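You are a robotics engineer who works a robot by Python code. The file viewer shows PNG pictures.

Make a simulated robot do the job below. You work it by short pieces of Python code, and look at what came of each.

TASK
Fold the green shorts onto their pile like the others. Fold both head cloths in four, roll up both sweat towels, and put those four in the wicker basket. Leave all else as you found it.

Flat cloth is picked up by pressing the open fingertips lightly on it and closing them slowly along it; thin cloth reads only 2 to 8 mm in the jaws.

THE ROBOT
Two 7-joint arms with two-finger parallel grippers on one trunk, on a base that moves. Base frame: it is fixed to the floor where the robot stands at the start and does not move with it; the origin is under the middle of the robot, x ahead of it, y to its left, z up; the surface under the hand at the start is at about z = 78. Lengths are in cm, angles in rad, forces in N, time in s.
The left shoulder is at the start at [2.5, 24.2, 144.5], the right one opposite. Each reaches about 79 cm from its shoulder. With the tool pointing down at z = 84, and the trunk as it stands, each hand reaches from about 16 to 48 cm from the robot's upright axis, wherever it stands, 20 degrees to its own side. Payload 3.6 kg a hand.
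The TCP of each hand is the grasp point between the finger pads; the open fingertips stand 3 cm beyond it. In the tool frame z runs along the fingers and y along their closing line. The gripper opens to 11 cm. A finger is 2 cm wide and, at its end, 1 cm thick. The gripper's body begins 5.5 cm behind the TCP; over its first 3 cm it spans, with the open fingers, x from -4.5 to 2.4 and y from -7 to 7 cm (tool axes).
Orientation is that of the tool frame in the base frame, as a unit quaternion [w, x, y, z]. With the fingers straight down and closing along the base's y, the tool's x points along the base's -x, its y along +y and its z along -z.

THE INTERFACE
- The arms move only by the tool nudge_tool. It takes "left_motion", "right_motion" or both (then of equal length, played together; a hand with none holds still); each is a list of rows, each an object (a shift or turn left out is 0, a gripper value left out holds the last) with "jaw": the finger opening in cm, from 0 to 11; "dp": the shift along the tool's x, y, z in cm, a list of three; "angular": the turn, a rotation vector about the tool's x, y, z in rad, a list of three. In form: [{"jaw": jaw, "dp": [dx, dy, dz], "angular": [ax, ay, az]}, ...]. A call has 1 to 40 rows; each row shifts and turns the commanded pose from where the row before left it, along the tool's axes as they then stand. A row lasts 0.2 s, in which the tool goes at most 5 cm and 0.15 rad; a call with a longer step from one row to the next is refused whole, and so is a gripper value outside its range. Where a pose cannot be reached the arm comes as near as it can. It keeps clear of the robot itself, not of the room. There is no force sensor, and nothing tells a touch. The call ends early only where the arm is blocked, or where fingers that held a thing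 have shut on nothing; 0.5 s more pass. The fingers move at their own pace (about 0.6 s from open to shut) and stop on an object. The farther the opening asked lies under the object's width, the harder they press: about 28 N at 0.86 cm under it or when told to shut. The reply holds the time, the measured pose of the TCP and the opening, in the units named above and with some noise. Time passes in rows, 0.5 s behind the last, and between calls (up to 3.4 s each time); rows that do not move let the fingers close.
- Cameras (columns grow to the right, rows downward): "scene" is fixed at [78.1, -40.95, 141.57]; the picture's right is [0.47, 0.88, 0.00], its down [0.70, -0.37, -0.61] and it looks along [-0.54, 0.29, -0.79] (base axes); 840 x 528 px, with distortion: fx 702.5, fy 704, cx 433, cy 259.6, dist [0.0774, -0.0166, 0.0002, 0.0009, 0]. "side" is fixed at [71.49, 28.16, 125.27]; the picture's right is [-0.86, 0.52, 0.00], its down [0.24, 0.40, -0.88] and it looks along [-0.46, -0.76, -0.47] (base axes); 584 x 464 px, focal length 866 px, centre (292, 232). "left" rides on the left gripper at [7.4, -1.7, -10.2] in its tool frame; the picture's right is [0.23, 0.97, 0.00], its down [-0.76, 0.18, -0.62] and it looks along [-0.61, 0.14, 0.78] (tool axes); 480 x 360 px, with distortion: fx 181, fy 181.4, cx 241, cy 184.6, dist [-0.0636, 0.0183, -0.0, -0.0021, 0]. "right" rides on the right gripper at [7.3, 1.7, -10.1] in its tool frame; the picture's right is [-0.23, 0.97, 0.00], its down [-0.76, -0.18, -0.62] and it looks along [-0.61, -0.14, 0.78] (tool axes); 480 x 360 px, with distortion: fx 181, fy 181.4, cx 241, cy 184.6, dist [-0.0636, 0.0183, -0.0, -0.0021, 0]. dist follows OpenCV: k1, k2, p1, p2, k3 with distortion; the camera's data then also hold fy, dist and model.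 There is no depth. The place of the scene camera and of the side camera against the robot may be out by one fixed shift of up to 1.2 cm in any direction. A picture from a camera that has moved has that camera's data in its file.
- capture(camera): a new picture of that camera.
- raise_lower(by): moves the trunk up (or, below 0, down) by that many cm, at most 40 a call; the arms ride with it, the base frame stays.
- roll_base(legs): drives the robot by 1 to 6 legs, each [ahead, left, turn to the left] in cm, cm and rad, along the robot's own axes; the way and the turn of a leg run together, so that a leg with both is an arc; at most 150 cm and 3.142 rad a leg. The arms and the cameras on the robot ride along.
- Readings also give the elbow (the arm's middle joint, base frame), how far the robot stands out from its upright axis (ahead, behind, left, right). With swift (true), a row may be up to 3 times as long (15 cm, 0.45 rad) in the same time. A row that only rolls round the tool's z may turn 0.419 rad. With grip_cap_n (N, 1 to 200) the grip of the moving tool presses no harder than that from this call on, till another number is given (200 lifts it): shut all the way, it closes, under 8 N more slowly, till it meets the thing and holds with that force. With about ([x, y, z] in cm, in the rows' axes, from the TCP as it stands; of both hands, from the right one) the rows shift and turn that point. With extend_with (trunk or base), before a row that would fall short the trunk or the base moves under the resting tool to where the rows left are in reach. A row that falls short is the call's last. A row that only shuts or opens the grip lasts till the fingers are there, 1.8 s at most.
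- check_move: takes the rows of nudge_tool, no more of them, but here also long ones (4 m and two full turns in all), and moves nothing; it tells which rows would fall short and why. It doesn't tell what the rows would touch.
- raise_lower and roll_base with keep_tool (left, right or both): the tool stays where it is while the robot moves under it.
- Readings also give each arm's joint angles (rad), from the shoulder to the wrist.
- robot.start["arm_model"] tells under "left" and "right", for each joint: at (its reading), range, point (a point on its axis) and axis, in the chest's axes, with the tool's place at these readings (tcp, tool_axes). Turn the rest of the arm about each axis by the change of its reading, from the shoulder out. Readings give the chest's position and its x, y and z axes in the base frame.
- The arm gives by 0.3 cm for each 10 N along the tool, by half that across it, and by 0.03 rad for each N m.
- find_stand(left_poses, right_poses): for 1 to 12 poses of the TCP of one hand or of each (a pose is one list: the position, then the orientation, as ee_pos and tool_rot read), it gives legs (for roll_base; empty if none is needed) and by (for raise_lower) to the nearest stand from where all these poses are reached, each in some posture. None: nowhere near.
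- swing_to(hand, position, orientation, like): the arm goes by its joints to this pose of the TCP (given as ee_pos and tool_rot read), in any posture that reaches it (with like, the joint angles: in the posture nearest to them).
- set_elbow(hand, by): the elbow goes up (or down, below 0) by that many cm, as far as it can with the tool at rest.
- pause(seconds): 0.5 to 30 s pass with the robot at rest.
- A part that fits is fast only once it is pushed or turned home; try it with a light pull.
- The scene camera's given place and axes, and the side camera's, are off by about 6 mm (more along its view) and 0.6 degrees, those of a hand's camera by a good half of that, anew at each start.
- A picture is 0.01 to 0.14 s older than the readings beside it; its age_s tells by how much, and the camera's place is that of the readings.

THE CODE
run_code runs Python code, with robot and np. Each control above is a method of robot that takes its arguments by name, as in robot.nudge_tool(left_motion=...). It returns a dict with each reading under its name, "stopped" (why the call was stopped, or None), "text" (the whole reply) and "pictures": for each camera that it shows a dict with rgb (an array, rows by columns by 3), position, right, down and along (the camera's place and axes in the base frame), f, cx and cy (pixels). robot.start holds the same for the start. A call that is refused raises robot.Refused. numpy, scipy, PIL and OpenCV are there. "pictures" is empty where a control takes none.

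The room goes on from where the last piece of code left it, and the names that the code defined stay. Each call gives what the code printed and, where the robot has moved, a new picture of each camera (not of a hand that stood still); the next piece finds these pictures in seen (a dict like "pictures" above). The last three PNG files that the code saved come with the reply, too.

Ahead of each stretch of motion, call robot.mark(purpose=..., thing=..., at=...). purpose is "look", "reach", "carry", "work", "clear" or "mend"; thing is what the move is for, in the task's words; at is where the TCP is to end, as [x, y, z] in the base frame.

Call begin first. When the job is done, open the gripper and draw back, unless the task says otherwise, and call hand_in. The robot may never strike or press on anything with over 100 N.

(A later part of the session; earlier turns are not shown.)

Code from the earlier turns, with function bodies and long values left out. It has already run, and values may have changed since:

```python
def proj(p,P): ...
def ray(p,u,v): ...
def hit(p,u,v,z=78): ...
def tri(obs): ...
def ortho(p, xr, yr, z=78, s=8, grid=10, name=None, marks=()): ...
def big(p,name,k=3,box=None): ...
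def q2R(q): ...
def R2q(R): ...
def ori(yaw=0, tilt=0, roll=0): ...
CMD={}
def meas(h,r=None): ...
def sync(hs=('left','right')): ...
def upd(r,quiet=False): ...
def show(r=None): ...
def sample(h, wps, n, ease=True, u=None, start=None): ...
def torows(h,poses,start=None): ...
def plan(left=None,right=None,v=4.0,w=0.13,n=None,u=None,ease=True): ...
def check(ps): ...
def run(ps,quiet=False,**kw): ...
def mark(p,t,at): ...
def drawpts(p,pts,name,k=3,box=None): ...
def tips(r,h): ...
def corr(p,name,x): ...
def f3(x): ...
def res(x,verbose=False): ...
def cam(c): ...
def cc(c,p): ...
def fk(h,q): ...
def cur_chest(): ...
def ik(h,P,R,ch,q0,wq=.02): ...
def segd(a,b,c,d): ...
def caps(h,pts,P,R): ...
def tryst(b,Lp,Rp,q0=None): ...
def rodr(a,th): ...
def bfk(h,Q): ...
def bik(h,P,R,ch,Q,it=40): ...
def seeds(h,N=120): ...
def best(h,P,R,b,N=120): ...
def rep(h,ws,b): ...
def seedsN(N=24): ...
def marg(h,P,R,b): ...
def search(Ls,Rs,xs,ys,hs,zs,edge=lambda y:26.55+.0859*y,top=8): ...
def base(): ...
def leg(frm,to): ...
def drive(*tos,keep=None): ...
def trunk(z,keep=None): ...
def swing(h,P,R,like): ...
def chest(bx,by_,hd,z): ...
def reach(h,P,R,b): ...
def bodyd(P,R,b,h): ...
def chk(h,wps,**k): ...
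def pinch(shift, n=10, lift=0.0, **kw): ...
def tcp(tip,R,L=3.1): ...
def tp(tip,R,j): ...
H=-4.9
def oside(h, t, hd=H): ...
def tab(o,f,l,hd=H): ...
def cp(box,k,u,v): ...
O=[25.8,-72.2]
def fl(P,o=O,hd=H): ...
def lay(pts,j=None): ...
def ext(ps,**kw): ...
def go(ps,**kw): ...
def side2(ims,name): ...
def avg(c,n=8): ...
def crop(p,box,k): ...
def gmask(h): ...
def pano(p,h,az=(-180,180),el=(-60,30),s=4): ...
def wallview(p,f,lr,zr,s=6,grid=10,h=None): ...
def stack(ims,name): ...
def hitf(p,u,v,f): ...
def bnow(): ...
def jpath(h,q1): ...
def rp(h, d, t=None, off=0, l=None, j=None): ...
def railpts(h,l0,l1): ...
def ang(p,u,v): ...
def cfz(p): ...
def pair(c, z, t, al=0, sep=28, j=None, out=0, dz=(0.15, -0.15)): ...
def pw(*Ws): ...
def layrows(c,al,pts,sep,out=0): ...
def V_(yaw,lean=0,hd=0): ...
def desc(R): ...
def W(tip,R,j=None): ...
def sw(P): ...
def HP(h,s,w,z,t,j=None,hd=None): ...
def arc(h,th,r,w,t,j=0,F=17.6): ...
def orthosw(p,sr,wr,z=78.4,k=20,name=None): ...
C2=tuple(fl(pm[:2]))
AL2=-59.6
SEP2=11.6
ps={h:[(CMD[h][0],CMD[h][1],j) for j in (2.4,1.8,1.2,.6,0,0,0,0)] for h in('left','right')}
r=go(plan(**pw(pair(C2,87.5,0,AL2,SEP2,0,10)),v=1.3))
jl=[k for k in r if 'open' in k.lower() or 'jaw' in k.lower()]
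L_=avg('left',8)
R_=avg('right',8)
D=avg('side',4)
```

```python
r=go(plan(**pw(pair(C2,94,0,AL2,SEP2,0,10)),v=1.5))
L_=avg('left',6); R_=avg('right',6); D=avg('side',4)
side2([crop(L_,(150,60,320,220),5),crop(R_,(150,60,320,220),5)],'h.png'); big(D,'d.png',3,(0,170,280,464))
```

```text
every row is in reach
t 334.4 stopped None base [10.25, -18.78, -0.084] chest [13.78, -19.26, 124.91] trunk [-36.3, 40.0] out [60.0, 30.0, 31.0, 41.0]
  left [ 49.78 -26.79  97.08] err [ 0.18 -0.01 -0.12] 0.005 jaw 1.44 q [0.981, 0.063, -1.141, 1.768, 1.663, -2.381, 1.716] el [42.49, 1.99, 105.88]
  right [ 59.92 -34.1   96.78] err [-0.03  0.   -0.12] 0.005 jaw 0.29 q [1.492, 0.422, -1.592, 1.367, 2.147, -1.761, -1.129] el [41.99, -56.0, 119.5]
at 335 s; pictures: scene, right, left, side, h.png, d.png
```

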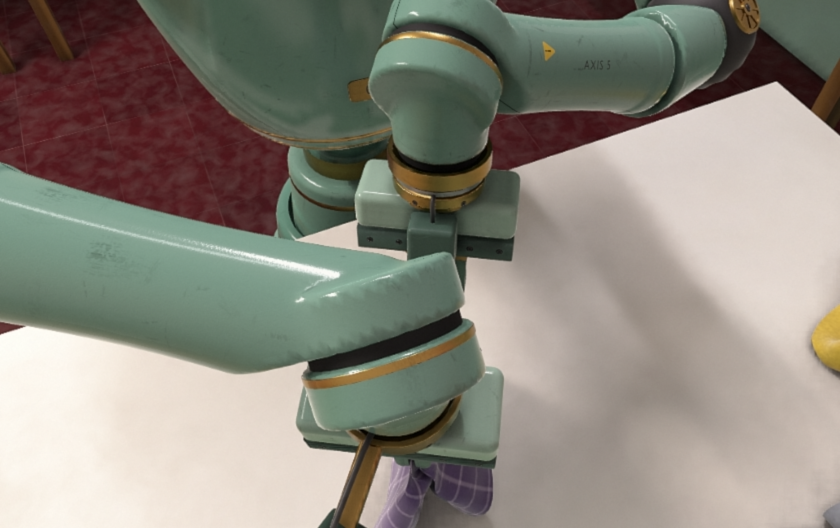

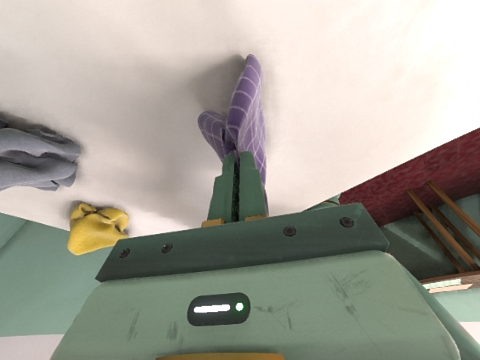

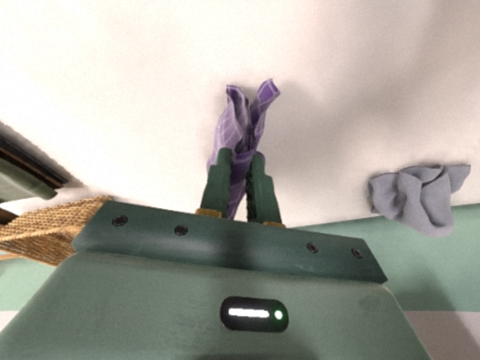

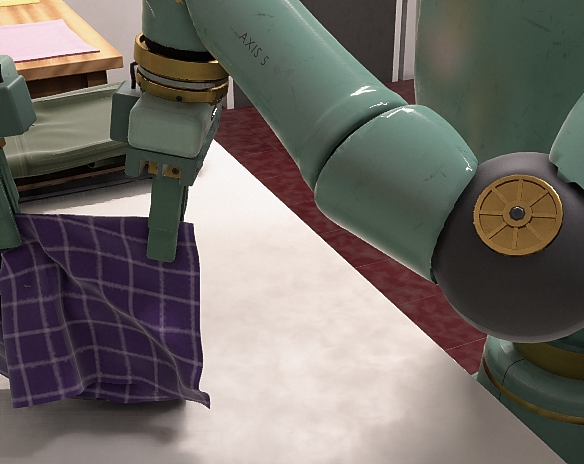

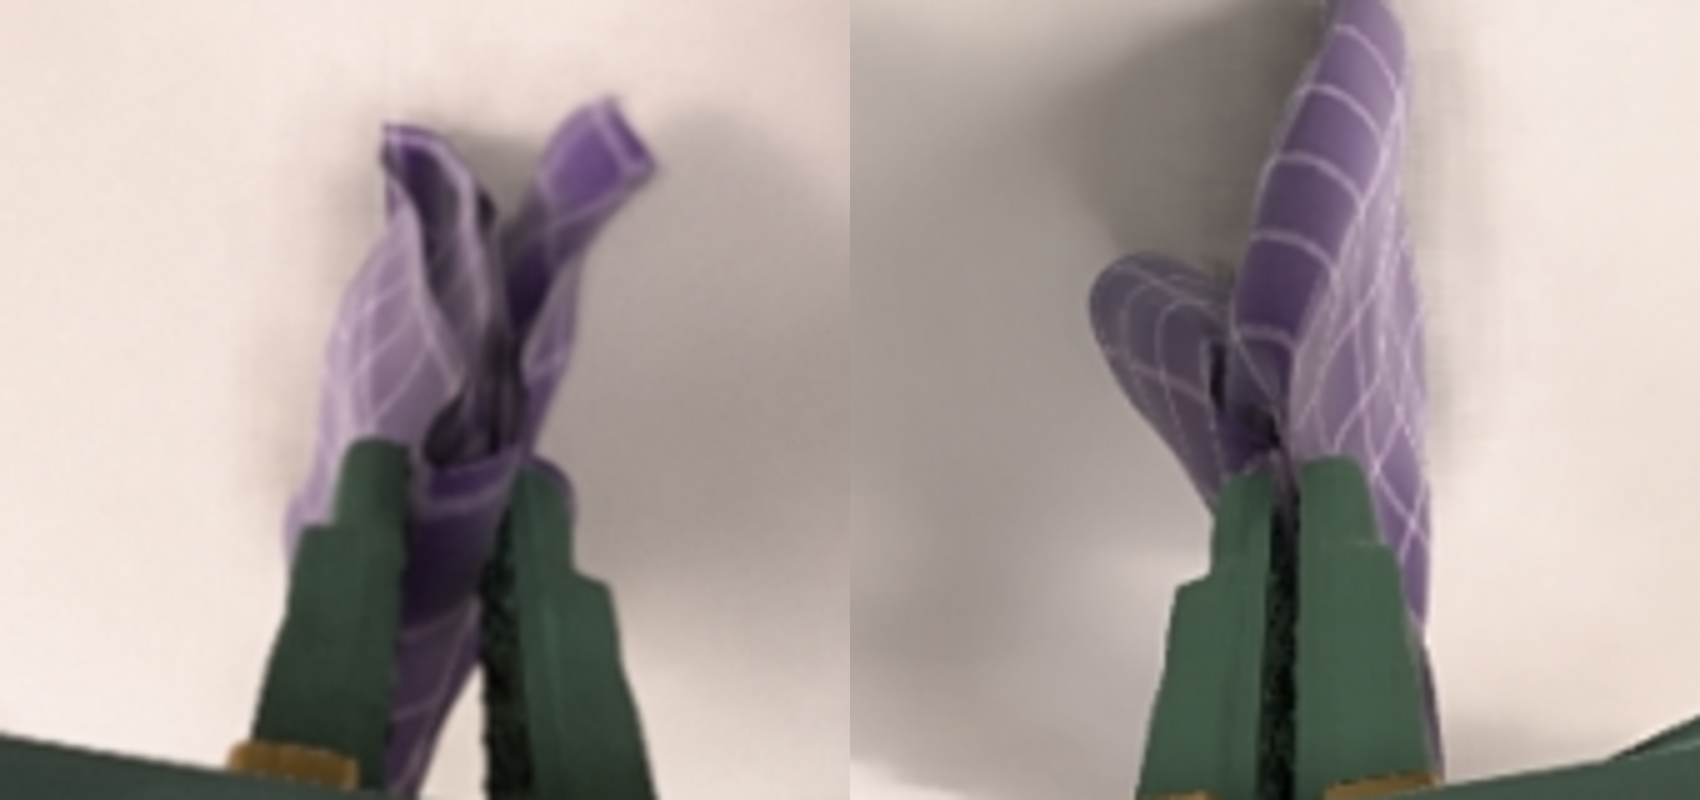

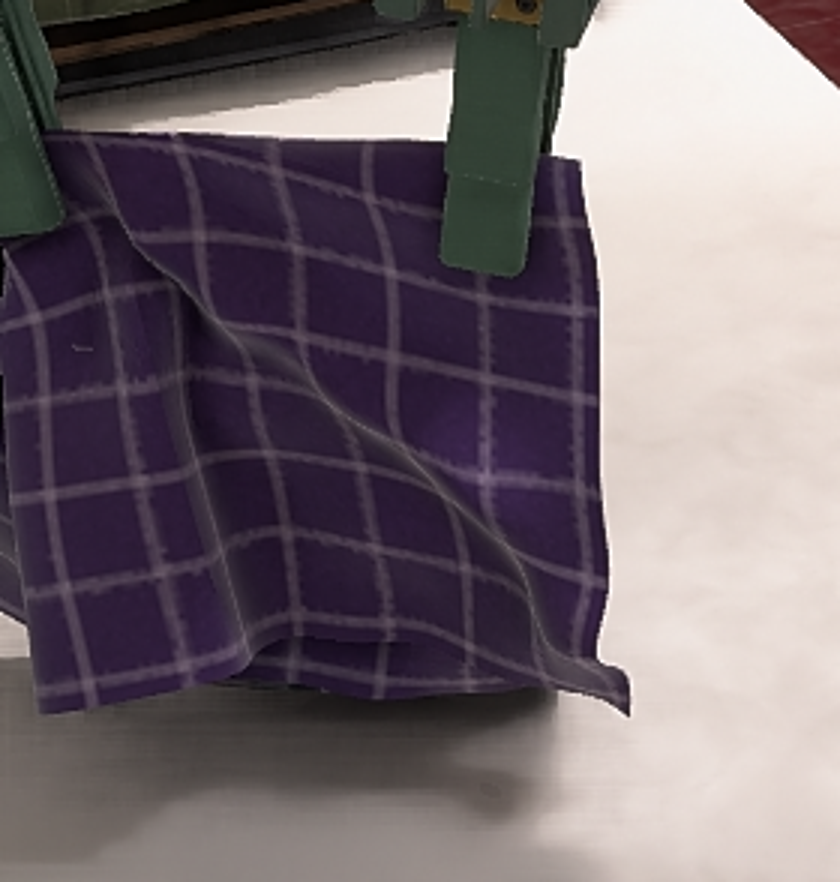

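```python
S=avg('scene',4); D=avg('side',4)
def edge_pts(p,cols,v0):
    g=np.asarray(p['rgb']).astype(float)[...,1]; out=[]
    for u in cols:
        v=int(v0(u)); col=g[v-10:v+11,u-1:u+2].mean(1); d=np.diff(col); k=np.argmax(d); out.append((u,v-10+k+.5))
    return out
for u,v in edge_pts(S,[10,60,110,540,600,680,750],lambda u:333-u*.3226): print((u,v),np.round(fl(hit(S,u,v,77.8)[:2]),2))
for u,v in edge_pts(D,[230,260,290,380,410,450],lambda u:140+(u-215)*.905): print((u,v),np.round(fl(hit(D,u,v,77.8)[:2]),2))
Wp=[pair((26.5,45.5),94.3,8,-45,SEP2,0,10),pair((29,48),94.6,20,-28,SEP2,0,10),pair((32,50.5),94.8,33,-12,SEP2,0,10),pair((35,52),95,45,0,SEP2,0,10)]
ps=plan(**pw(*Wp),v=2,w=.1)
tp=lambda x:x[0]+x[1].apply([0,0,3.1])
print([round(np.linalg.norm(tp(a)-tp(b)),2) for a,b in zip(ps['left'],ps['right'])]); check(ps)
```

```text
(10, np.float64(330.5)) [-5.37  9.11]
(60, np.float64(322.5)) [-4.32 13.9 ]
(110, np.float64(287.5)) [-6.9  19.29]
(540, np.float64(159.5)) [-5.4  72.43]
(600, np.float64(139.5)) [-5.46 81.24]
(680, np.float64(112.5)) [-5.57 93.49]
(750, np.float64(89.5)) [ -5.56 104.56]
(230, np.float64(153.5)) [-5.37 -3.65]
(260, np.float64(181.5)) [-5.32  7.01]
(290, np.float64(209.5)) [-5.26 16.3 ]
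(380, np.float64(291.5)) [-5.35 37.82]
(410, np.float64(318.5)) [-5.4  43.51]
(450, np.float64(355.5)) [-5.37 50.4 ]
[np.float64(11.59), np.float64(11.57), np.float64(11.56), np.float64(11.59), np.float64(11.64), np.float64(11.64), np.float64(11.61), np.float64(11.6), np.float64(11.62), np.float64(11.62), np.float64(11.61), np.float64(11.6), np.float64(11.61), np.float64(11.61), np.float64(11.61), np.float64(11.6)]
every row is in reach
at 335 s; pictures: scene, side
```

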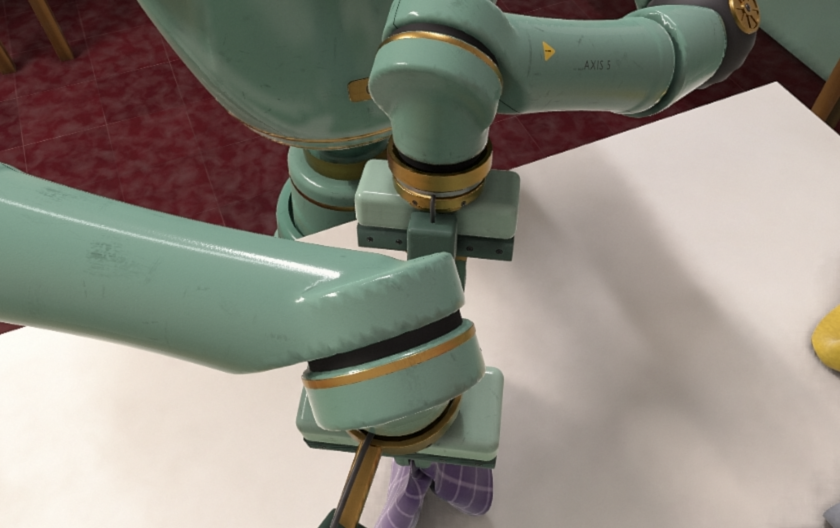

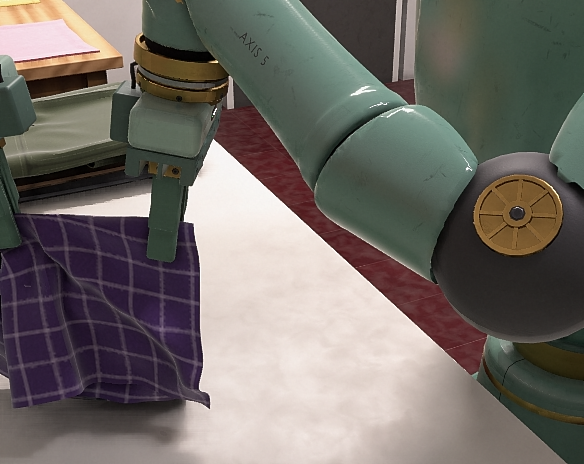

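```python
mark('carry','purple head cloth',np.r_[tab(O,11,21),96])
r=run(ps)
b=tab(O,-44,21); r=drive((b[0],b[1],H))
print(fl(base()[:2]),np.degrees(base()[2]))
for h in CMD: print(h,np.round(fl(tp(CMD[h])[:2]),2),round(tp(CMD[h])[2],2))
```

```text
t 339.5 stopped None base [10.25, -18.78, -0.084] chest [13.75, -19.25, 124.97] trunk [-36.3, 40.0] out [56.0, 30.0, 43.0, 43.0]
  left [ 63.64 -16.92  97.18] err [ 0.14 -0.04 -0.13] 0.002 jaw 0.2 q [0.974, 0.48, -1.213, 1.89, 0.77, -1.552, 0.089] el [41.39, 14.82, 107.1]
  right [ 62.42 -29.59  96.85] err [-0.   -0.08 -0.16] 0.003 jaw 0.29 q [1.236, 0.522, -1.539, 1.888, 0.812, -1.449, 0.314] el [38.52, -58.61, 112.99]
t 342.9 stopped None base [-15.97, -47.31, -0.081] chest [-12.74, -47.95, 124.99] trunk [-36.3, 40.0] out [56.0, 32.0, 43.0, 43.0]
  left [ 37.14 -45.54  97.2 ] err [0. 0. 0.] 0.0 jaw 0.2 q [0.974, 0.478, -1.213, 1.89, 0.77, -1.552, 0.089] el [14.89, -13.9, 107.09]
  right [ 35.93 -58.19  96.86] err [0. 0. 0.] 0.0 jaw 0.29 q [1.236, 0.52, -1.539, 1.89, 0.812, -1.45, 0.316] el [12.1, -87.21, 113.01]
[-43.74  21.23] -4.640958140559668
left [11.18 26.99] 95.05
right [11.05 15.36] 94.7
at 343 s; pictures: scene, right, left, side
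```

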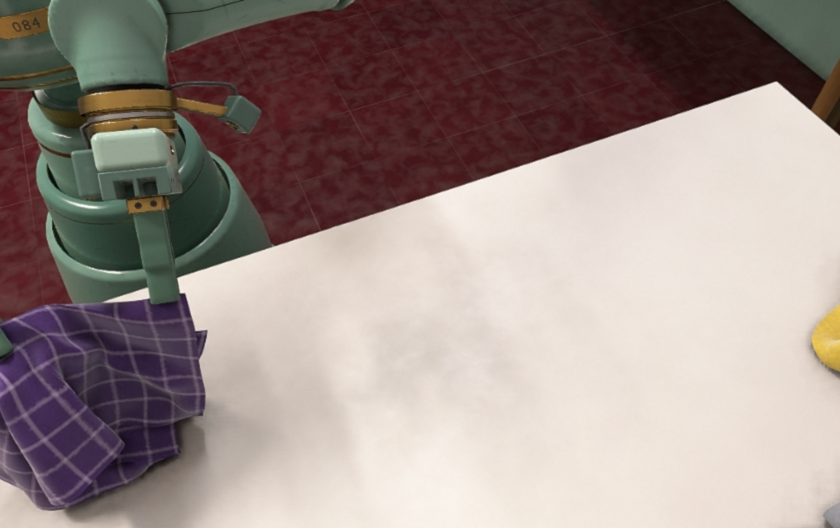

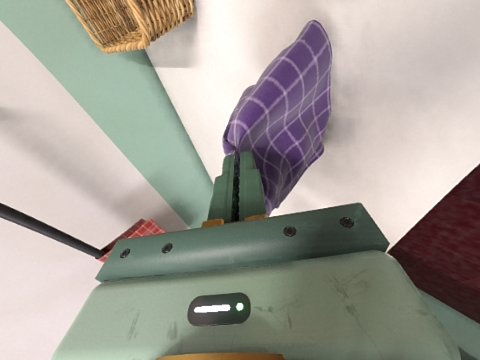

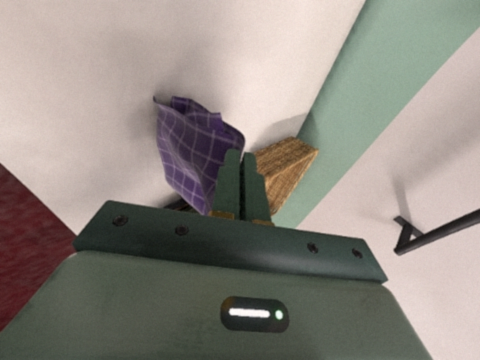

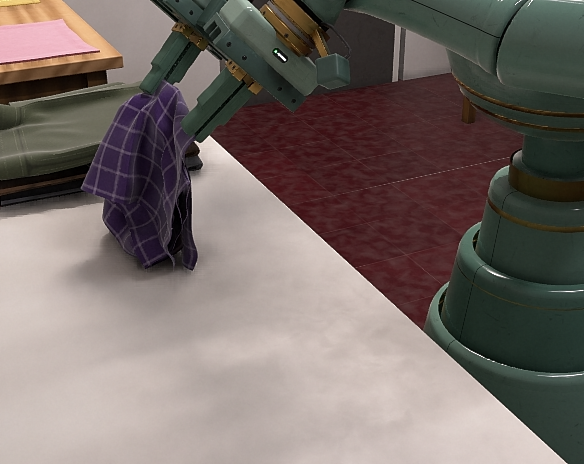

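```python
S=avg('scene',6); D=avg('side',6); L_=avg('left',8); R_=avg('right',8)
big(S,'s.png',4,(0,260,260,528)); big(D,'d.png',5,(60,60,260,290))
side2([crop(L_,(140,80,290,230),5),crop(R_,(200,10,350,230),5*150/220)],'h.png')
```

```text
at 344 s; pictures: s.png, d.png, h.png
```

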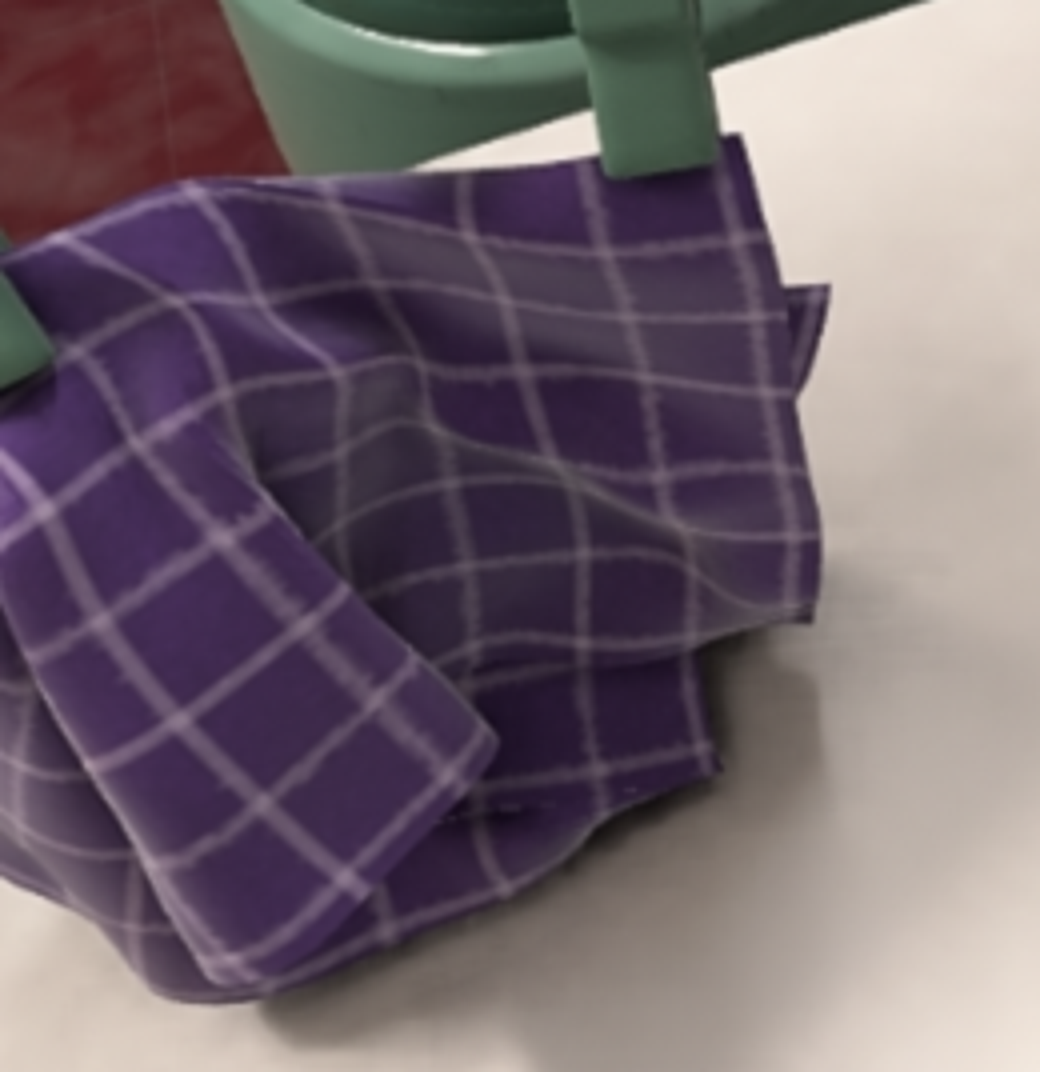

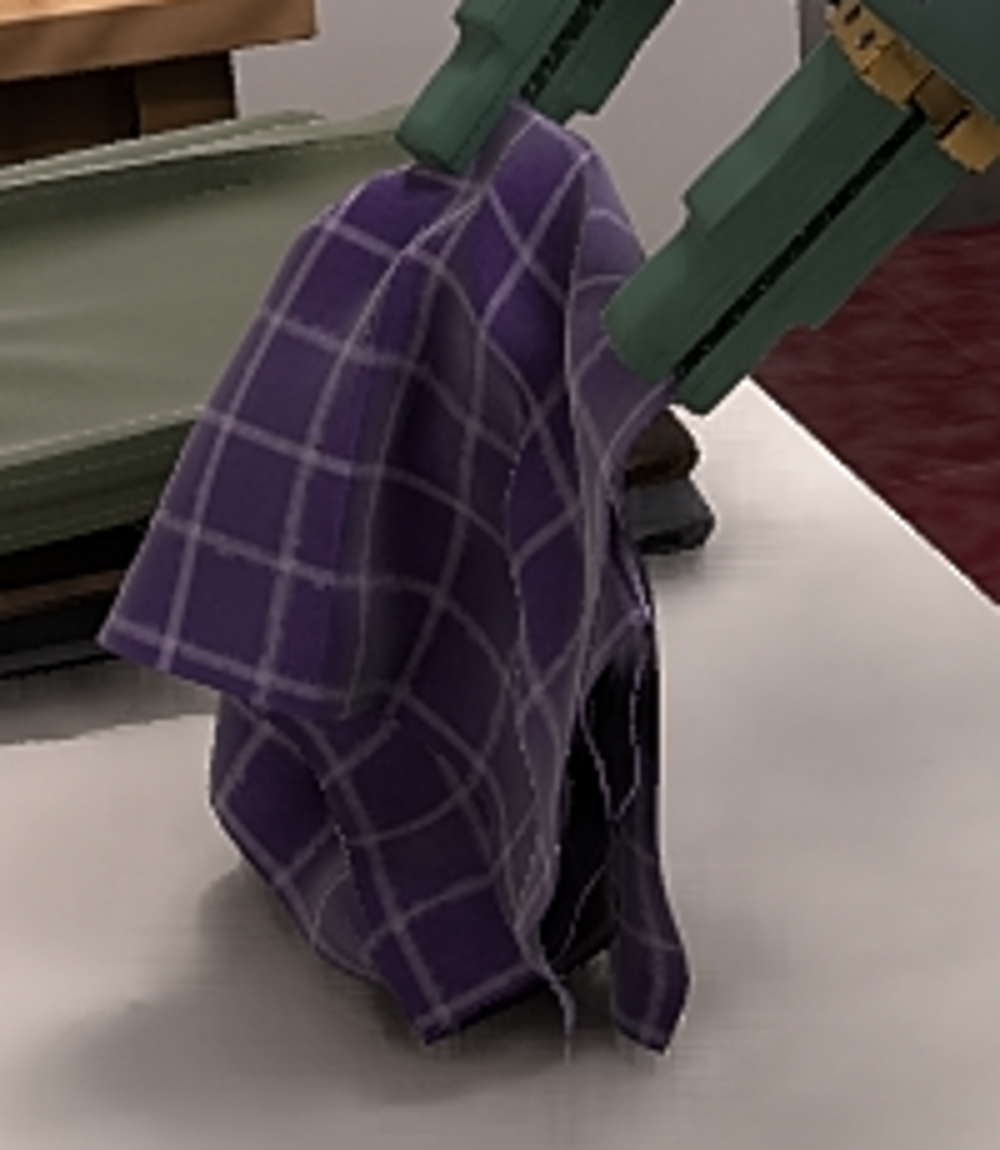

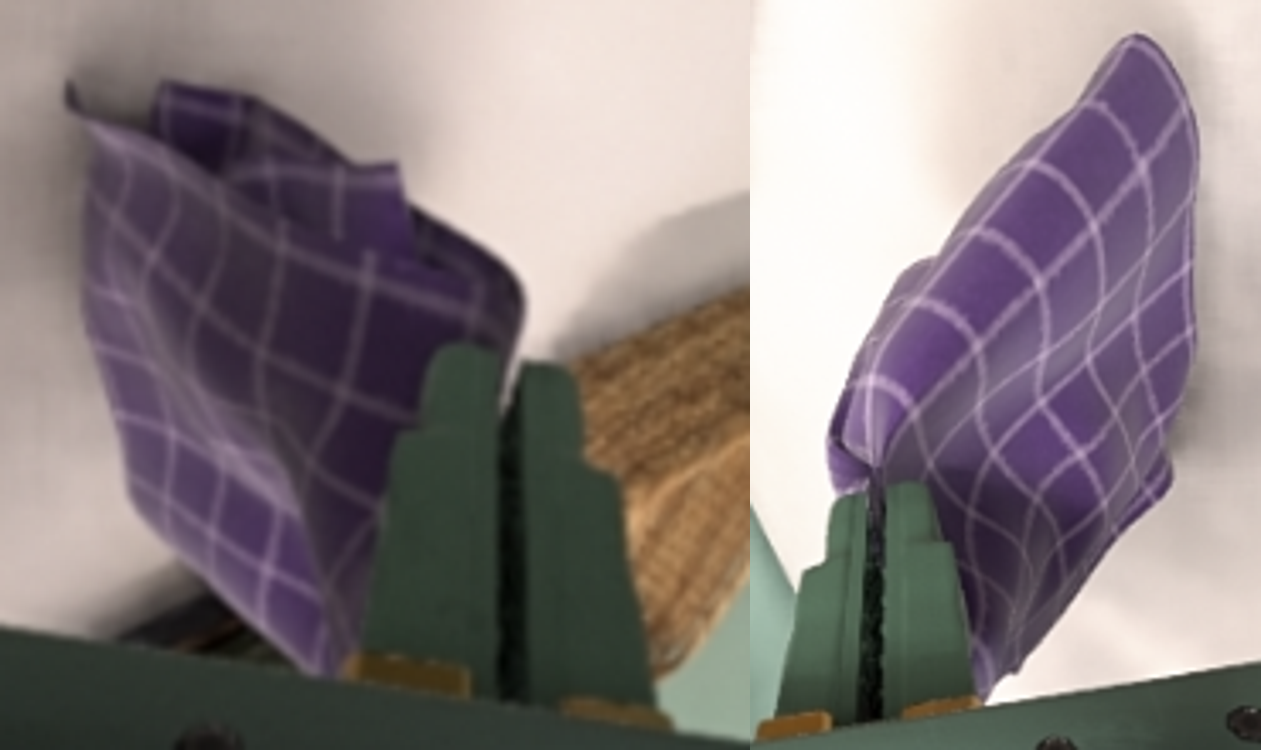

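```python
mark('mend','purple head cloth',np.r_[tab(O,12,60),83])
ps=plan(**pw(pair((7,21.2),97.3,38,0,SEP2,0,10)),v=1.2); go(ps)
b=tab(O,-22,60); r=drive((b[0],b[1],H))
print(fl(base()[:2]),np.degrees(base()[2]))
for h in CMD: print(h,np.round(fl(tp(CMD[h])[:2]),2),round(tp(CMD[h])[2],2))
```

```text
every row is in reach
t 345.2 stopped None base [-15.96, -47.29, -0.081] chest [-12.7, -47.92, 124.99] trunk [-36.3, 40.0] out [52.0, 32.0, 44.0, 44.0]
  left [ 33.29 -45.14  99.89] err [0.04 0.06 0.03] 0.004 jaw 0.2 q [1.004, 0.49, -1.164, 2.03, 1.044, -1.803, 0.206] el [15.41, -13.49, 108.0]
  right [ 32.17 -57.77  99.54] err [-0.    0.06 -0.02] 0.003 jaw 0.29 q [1.286, 0.546, -1.501, 2.028, 1.061, -1.621, 0.391] el [12.42, -87.91, 114.5]
t 348.4 stopped None base [9.45, -10.81, -0.079] chest [12.56, -10.95, 124.98] trunk [-36.3, 40.0] out [52.0, 32.0, 44.0, 44.0]
  left [58.56 -8.38 99.82] err [0. 0. 0.] 0.0 jaw 0.2 q [1.004, 0.49, -1.164, 2.028, 1.044, -1.803, 0.206] el [40.82, 23.2, 108.01]
  right [ 57.4  -21.05  99.5 ] err [0. 0. 0.] 0.0 jaw 0.29 q [1.286, 0.546, -1.501, 2.028, 1.061, -1.621, 0.389] el [37.39, -51.09, 114.49]
[-21.53  59.77] -4.5263665815335035
left [29.06 65.84] 97.41
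right [29.   54.19] 97.1
at 349 s; pictures: scene, right, left, side
```

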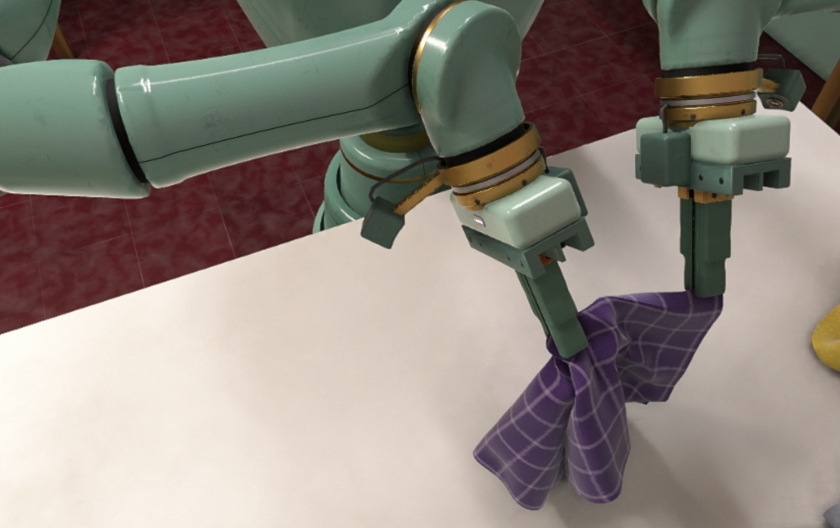

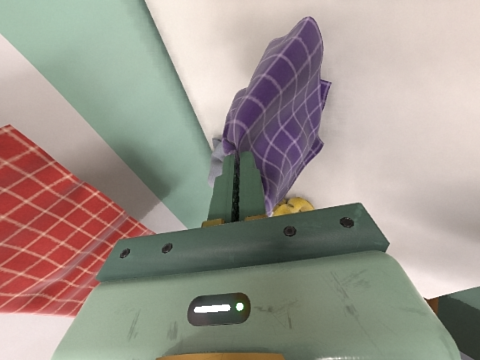

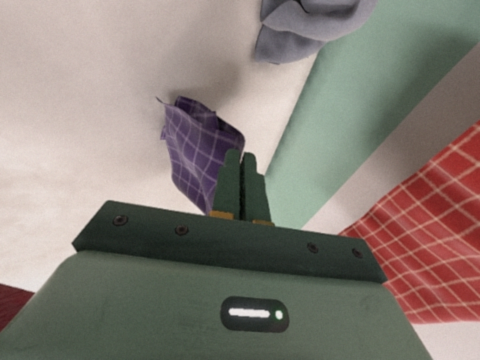

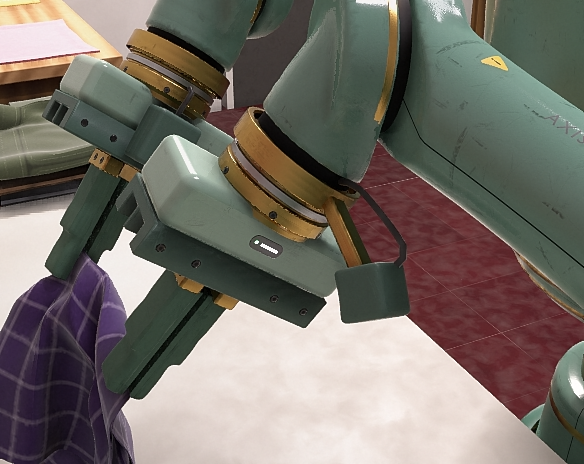

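```python
Cq=(10.5,60)
ps=plan(**layrows(Cq,0,[(17.5,94,38,0),(14.5,91.3,36,0),(10,88,31,0),(5.5,84.5,25,0),(2,81.7,20,0),(0,80.4,18,0)],SEP2,10),v=1.8)
ps=ext(ps,**layrows(Cq,0,[(0,80.6,18,2),(-.8,82.3,15,3.2),(-.5,86,10,3.5)],SEP2,10),v=1.6)
go(ps,grip_cap_n=200)
S=avg('scene',6); big(S,'s.png',3,(380,220,720,480))
```

```text
every row is in reach
t 355.1 stopped None base [9.43, -10.84, -0.079] chest [12.46, -11.06, 124.97] trunk [-36.3, 40.0] out [36.0, 32.0, 45.0, 44.0]
  left [40.76 -7.02 89.18] err [-0.14 -0.11  0.02] 0.004 jaw 3.47 q [0.733, 0.538, -1.278, 2.224, 1.288, -1.984, 0.501] el [34.99, 24.9, 102.61]
  right [ 39.82 -19.54  88.8 ] err [ 0.    0.   -0.06] 0.006 jaw 3.5 q [1.056, 0.562, -1.62, 2.21, 1.262, -1.716, 0.613] el [33.91, -51.3, 108.59]
at 355 s; pictures: scene, right, left, side, s.png
```

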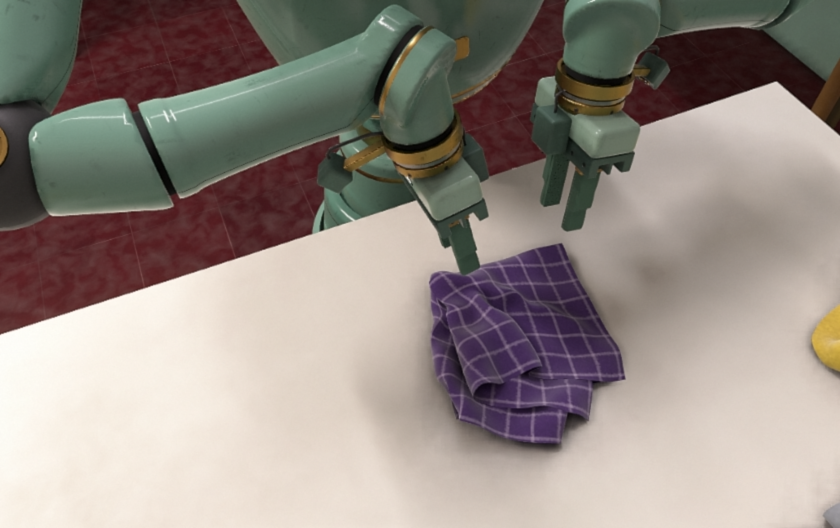

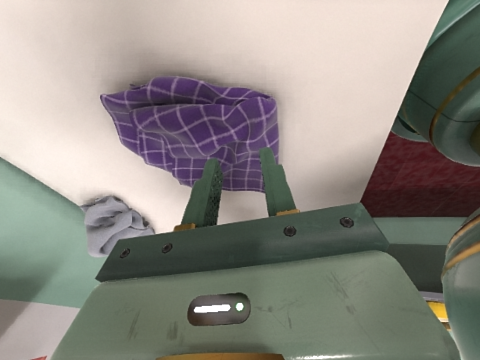

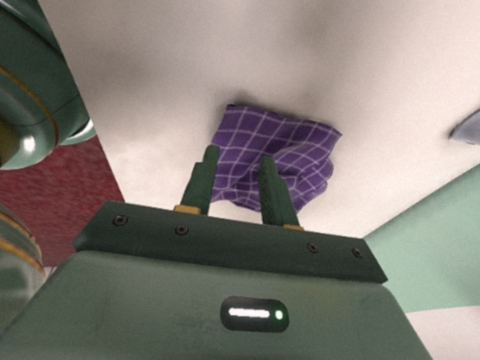

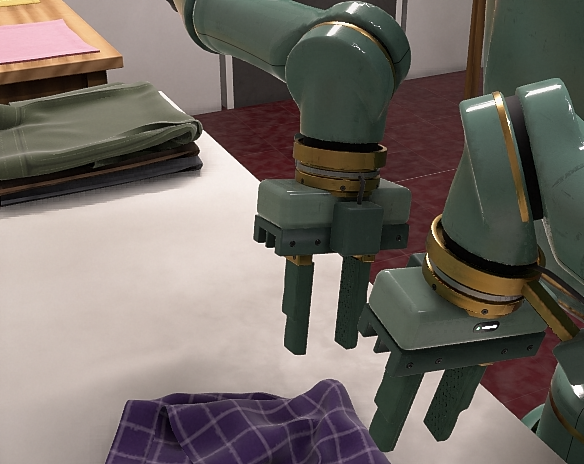

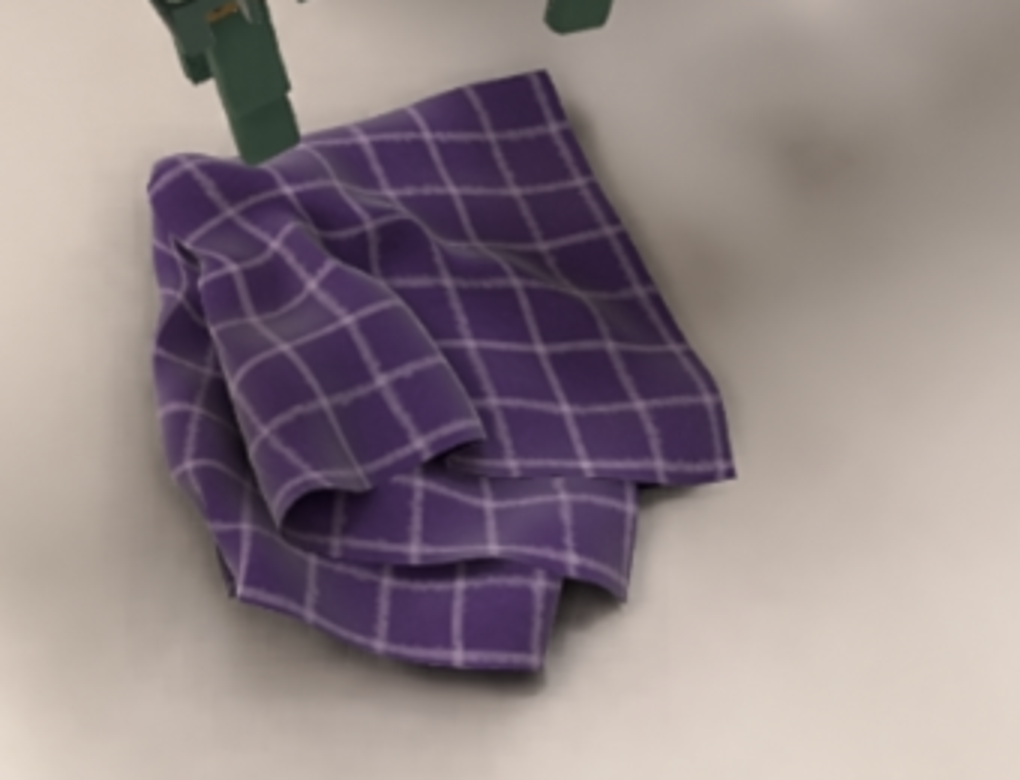

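```python
S=avg('scene',10); L_=avg('left',12); R_=avg('right',12)
big(S,'s.png',7,(490,340,650,460)); side2([crop(L_,(260,100,360,220),7),crop(R_,(85,70,205,190),7)],'h.png')
bx=(380,220,720,480)
for n,(u,v) in dict(K1=(735,478),K2=(625,600),K3=(540,668),B=(235,595)).items(): print(n,[np.round(fl(hit(S,*cp(bx,3,u,v),z)[:2]),1) for z in (78.2,79.2)])
k=tri([(S,*cp(bx,3,735,478)),(L_,342.5,134)]); print(np.round(fl(k[0][:2]),1),k)
k=tri([(S,*cp(bx,3,540,668)),(R_,100,95)]); print(np.round(fl(k[0][:2]),1),k)
```

```text
K1 [array([25.6, 65.1]), array([26. , 64.7])]
K2 [array([27.9, 59.6]), array([28.3, 59.2])]
K3 [array([28.9, 55.9]), array([29.2, 55.6])]
B [array([22.9, 48.1]), array([23.3, 47.9])]
[25.8 65.2] (array([57.06, -9.49, 78.46]), [np.float64(0.15274703320808353), np.float64(0.1527470332080967)])
[28.8 52.2] (array([ 59.01, -22.62,  77.8 ]), [np.float64(3.652052070576024), np.float64(3.652052070576027)])
at 355 s; pictures: s.png, h.png
```

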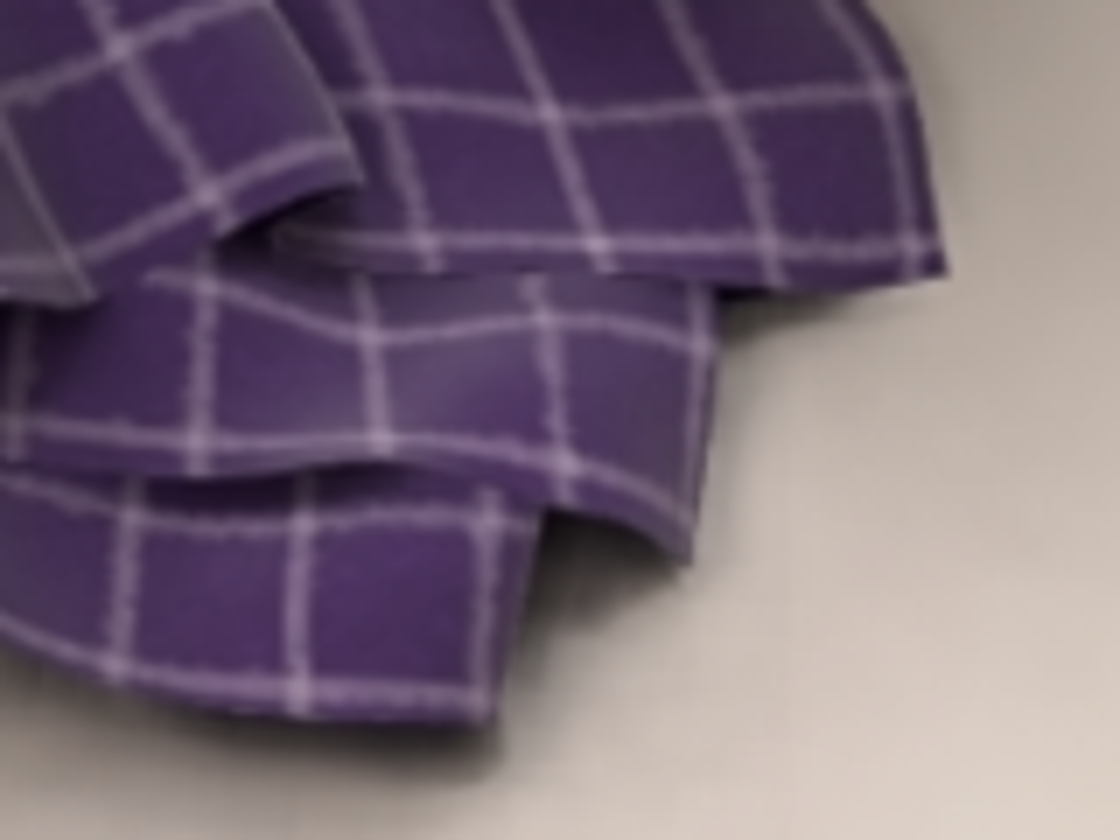

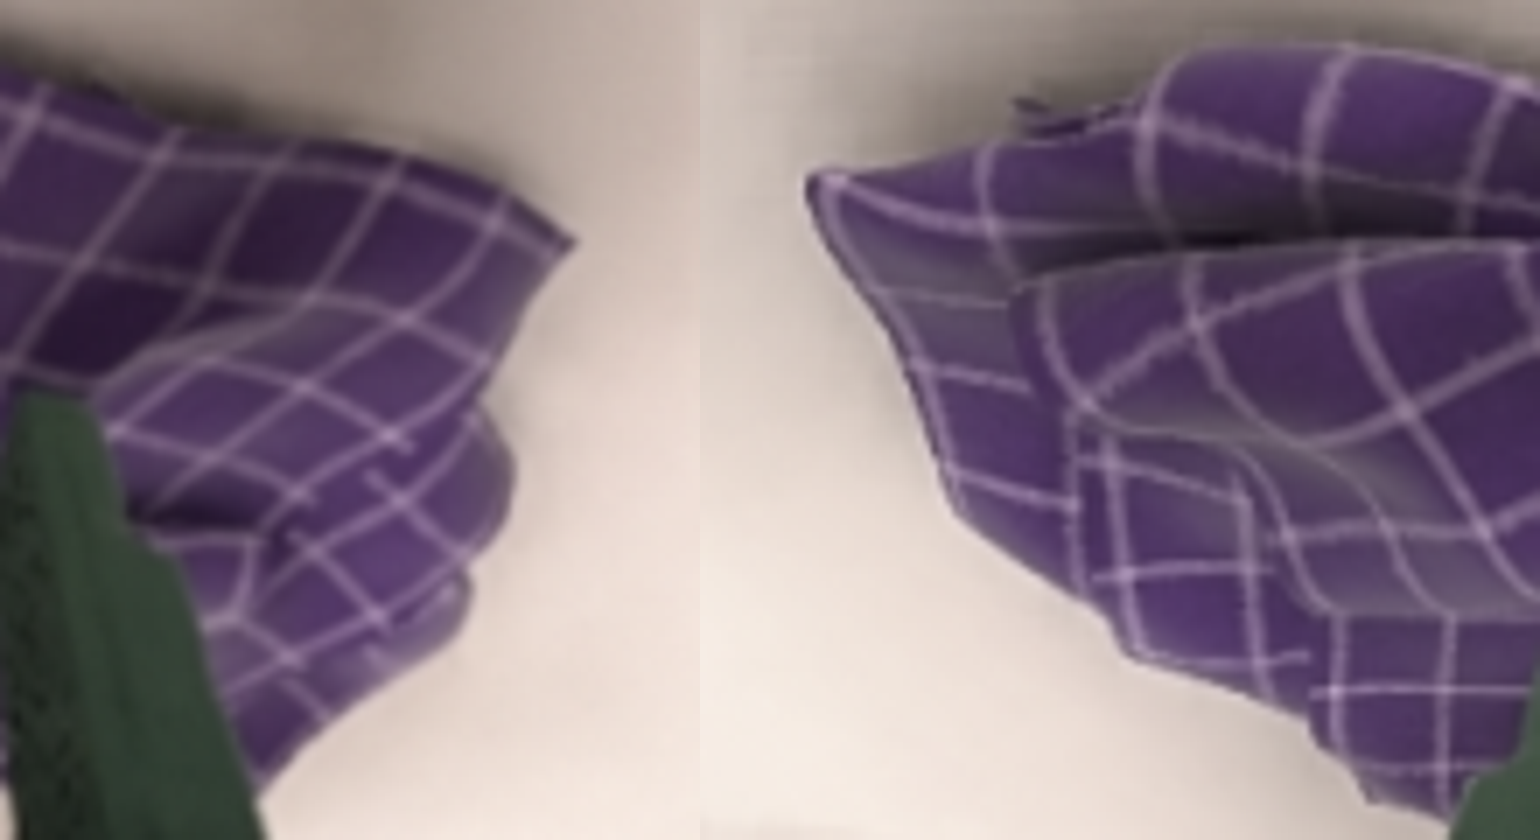

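```python
b7=(490,340,650,460)
K2=hit(S,*cp(b7,7,692,567),78.1); e=hit(S,*cp(b7,7,718,292),79.2); e2=hit(S,*cp(b7,7,380,462),79.6)
ang=np.degrees(np.arctan2(*(e-K2)[1::-1])); print(K2,e,ang,np.degrees(np.arctan2(*(e2-K2)[1::-1])))
def UV(hd): a=np.radians(hd); return np.array([np.cos(a),np.sin(a),0]),np.array([-np.sin(a),np.cos(a),0])
ue,ve=UV(ang)   # ue along the edge from the corner, ve into the cloth
c_=K2+1.6*ue+1.4*ve; print(c_)
Rg=V_(ang,0,0)
wr=[W((48,-21,87),V_(115,5,0),4),W((c_[0],c_[1],83),Rg,4)]
wl=[W((44,0,88),V_(-125,5,0),4),W((50,7,89),V_(-160,0,0),4)]
ps=plan(left=wl,right=wr,v=3)
for w in wr: o=best('right',w[0],w[1],bnow()); print(round(o[-1][0],2),np.round(o[-1][1],2),reach('right',w[0],w[1],bnow()))
mark('mend','purple head cloth',wr[-1][0]); go(ps)
R_=avg('right',8); big(R_,'r.png',5,(150,70,350,230))
```

```text
[ 58.8  -15.22  78.1 ] [ 55.95 -12.92  79.2 ] 141.19694367034603 -128.84469071300276
[ 56.68 -15.31  78.1 ]
0.59 [ 1.39  0.45 -1.78  1.93  1.6  -1.62 -0.04] 39.11669733539264
0.54 [ 1.26  0.14 -1.6   1.28  1.68 -1.64 -0.87] 51.69869803452484
every row is in reach
t 358.0 stopped None base [9.43, -10.85, -0.079] chest [12.48, -11.04, 124.97] trunk [-36.3, 40.0] out [56.0, 32.0, 52.0, 32.0]
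  left [49.94  6.88 92.1 ] err [-0.06 -0.12  0.  ] 0.003 jaw 4.07 q [0.935, 0.822, -1.143, 2.032, 1.758, -2.028, -0.953] el [36.19, 32.28, 110.2]
  right [ 56.7  -15.34  86.  ] err [ 0.02 -0.03 -0.1 ] 0.003 jaw 3.8 q [1.201, 0.12, -1.52, 1.227, 1.651, -1.689, -0.902] el [40.2, -38.51, 110.8]
at 358 s; pictures: scene, right, left, side, r.png
```

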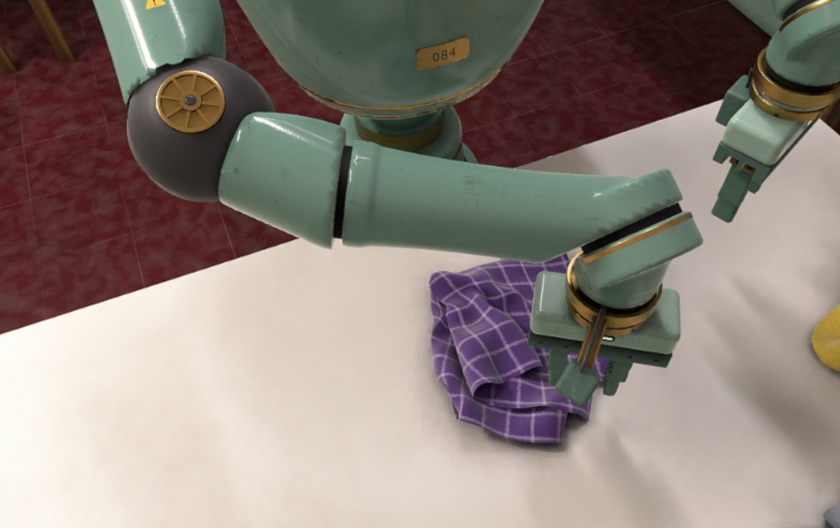

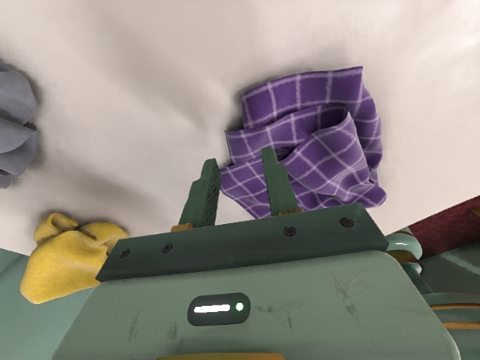

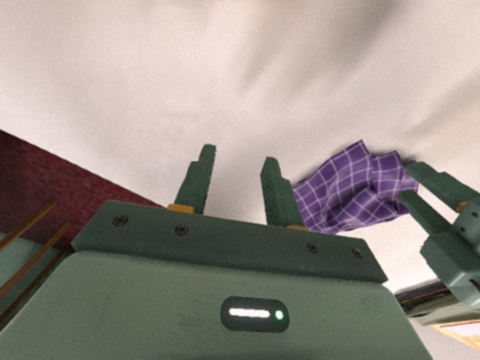

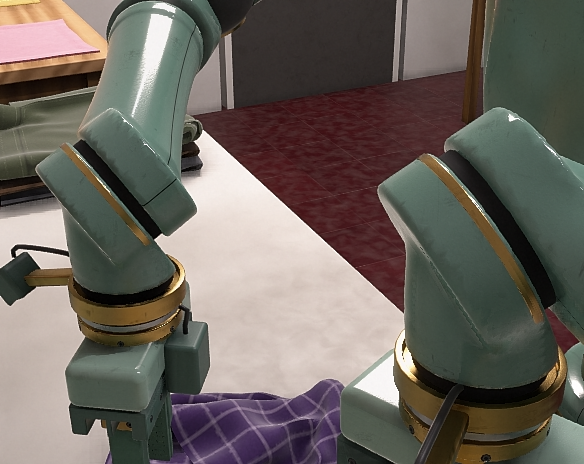

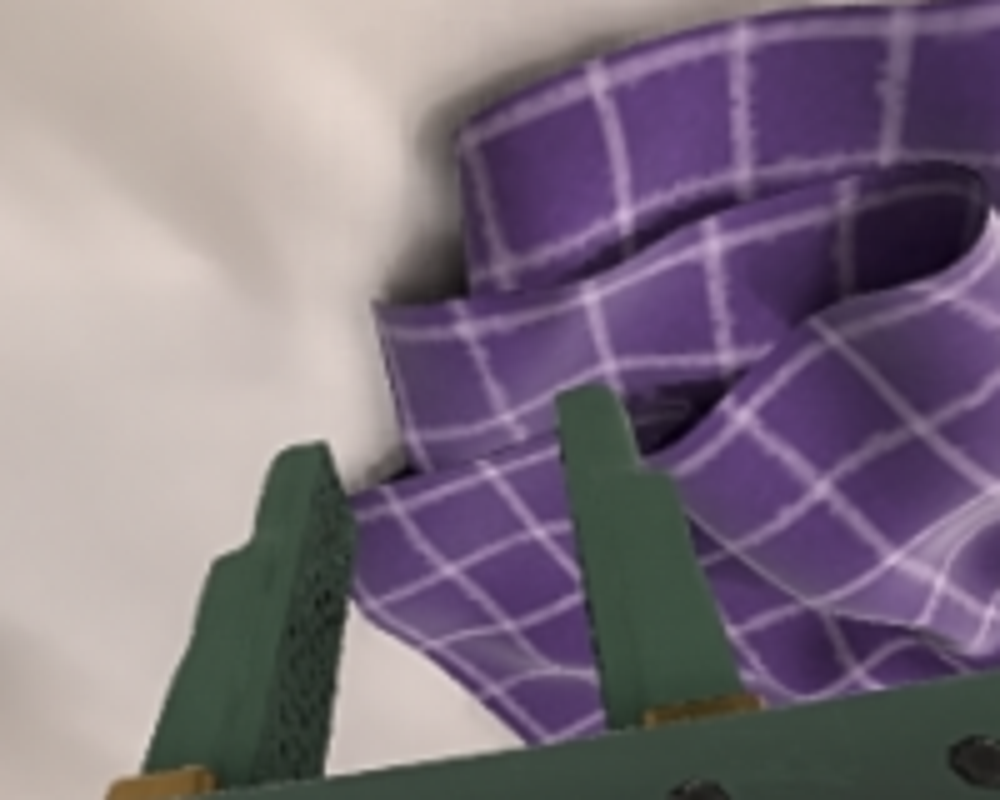

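```python
K2h=hit(R_,224.6,129.8,78.2); print(K2h,K2)
k=tri([(S,*cp(b7,7,490,720)),(R_,*cp((150,70,350,230),5,456,130))]); print('K3',k)
c_=K2h+1.65*ue+1.35*ve
go(plan(right=[((c_[0],c_[1],83),Rg,4.2),((c_[0],c_[1],81.15),Rg,4.2)],v=1.3))
R_=avg('right',4); im1=crop(R_,(150,70,350,230),4.5)
pinch({'right':-.3*ve},7)
R_=avg('right',4); side2([im1,crop(R_,(150,70,350,230),4.5)],'r.png')
```

```text
[ 58.61 -15.14  78.2 ] [ 58.8  -15.22  78.1 ]
K3 (array([ 59.23, -18.74,  77.66]), [np.float64(0.03197194125406342), np.float64(0.031971941254069096)])
every row is in reach
t 360.1 stopped None base [9.43, -10.84, -0.079] chest [12.48, -11.04, 124.97] trunk [-36.3, 40.0] out [56.0, 32.0, 52.0, 30.0]
  left [49.93  6.88 92.09] err [-0.07 -0.12 -0.01] 0.003 jaw 4.07 q [0.935, 0.822, -1.143, 2.032, 1.756, -2.028, -0.951] el [36.19, 32.28, 110.2]
  right [ 56.51 -15.16  81.15] err [ 0.03 -0.01  0.  ] 0.003 jaw 4.1 q [1.119, 0.07, -1.532, 1.089, 1.545, -1.578, -1.009] el [39.1, -36.81, 108.59]
t 363.6 stopped None base [9.43, -10.84, -0.079] chest [12.47, -11.05, 124.97] trunk [-36.3, 40.0] out [56.0, 32.0, 52.0, 30.0]
  left [49.93  6.87 92.1 ] err [-0.07 -0.13  0.  ] 0.003 jaw 4.07 q [0.935, 0.822, -1.143, 2.032, 1.756, -2.028, -0.951] el [36.19, 32.28, 110.2]
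  right [ 56.61 -14.91  81.17] err [-0.06  0.01  0.02] 0.004 jaw 0.21 q [1.121, 0.056, -1.531, 1.072, 1.545, -1.581, -1.011] el [39.2, -36.39, 108.59]
at 364 s; pictures: scene, right, side, r.png
```

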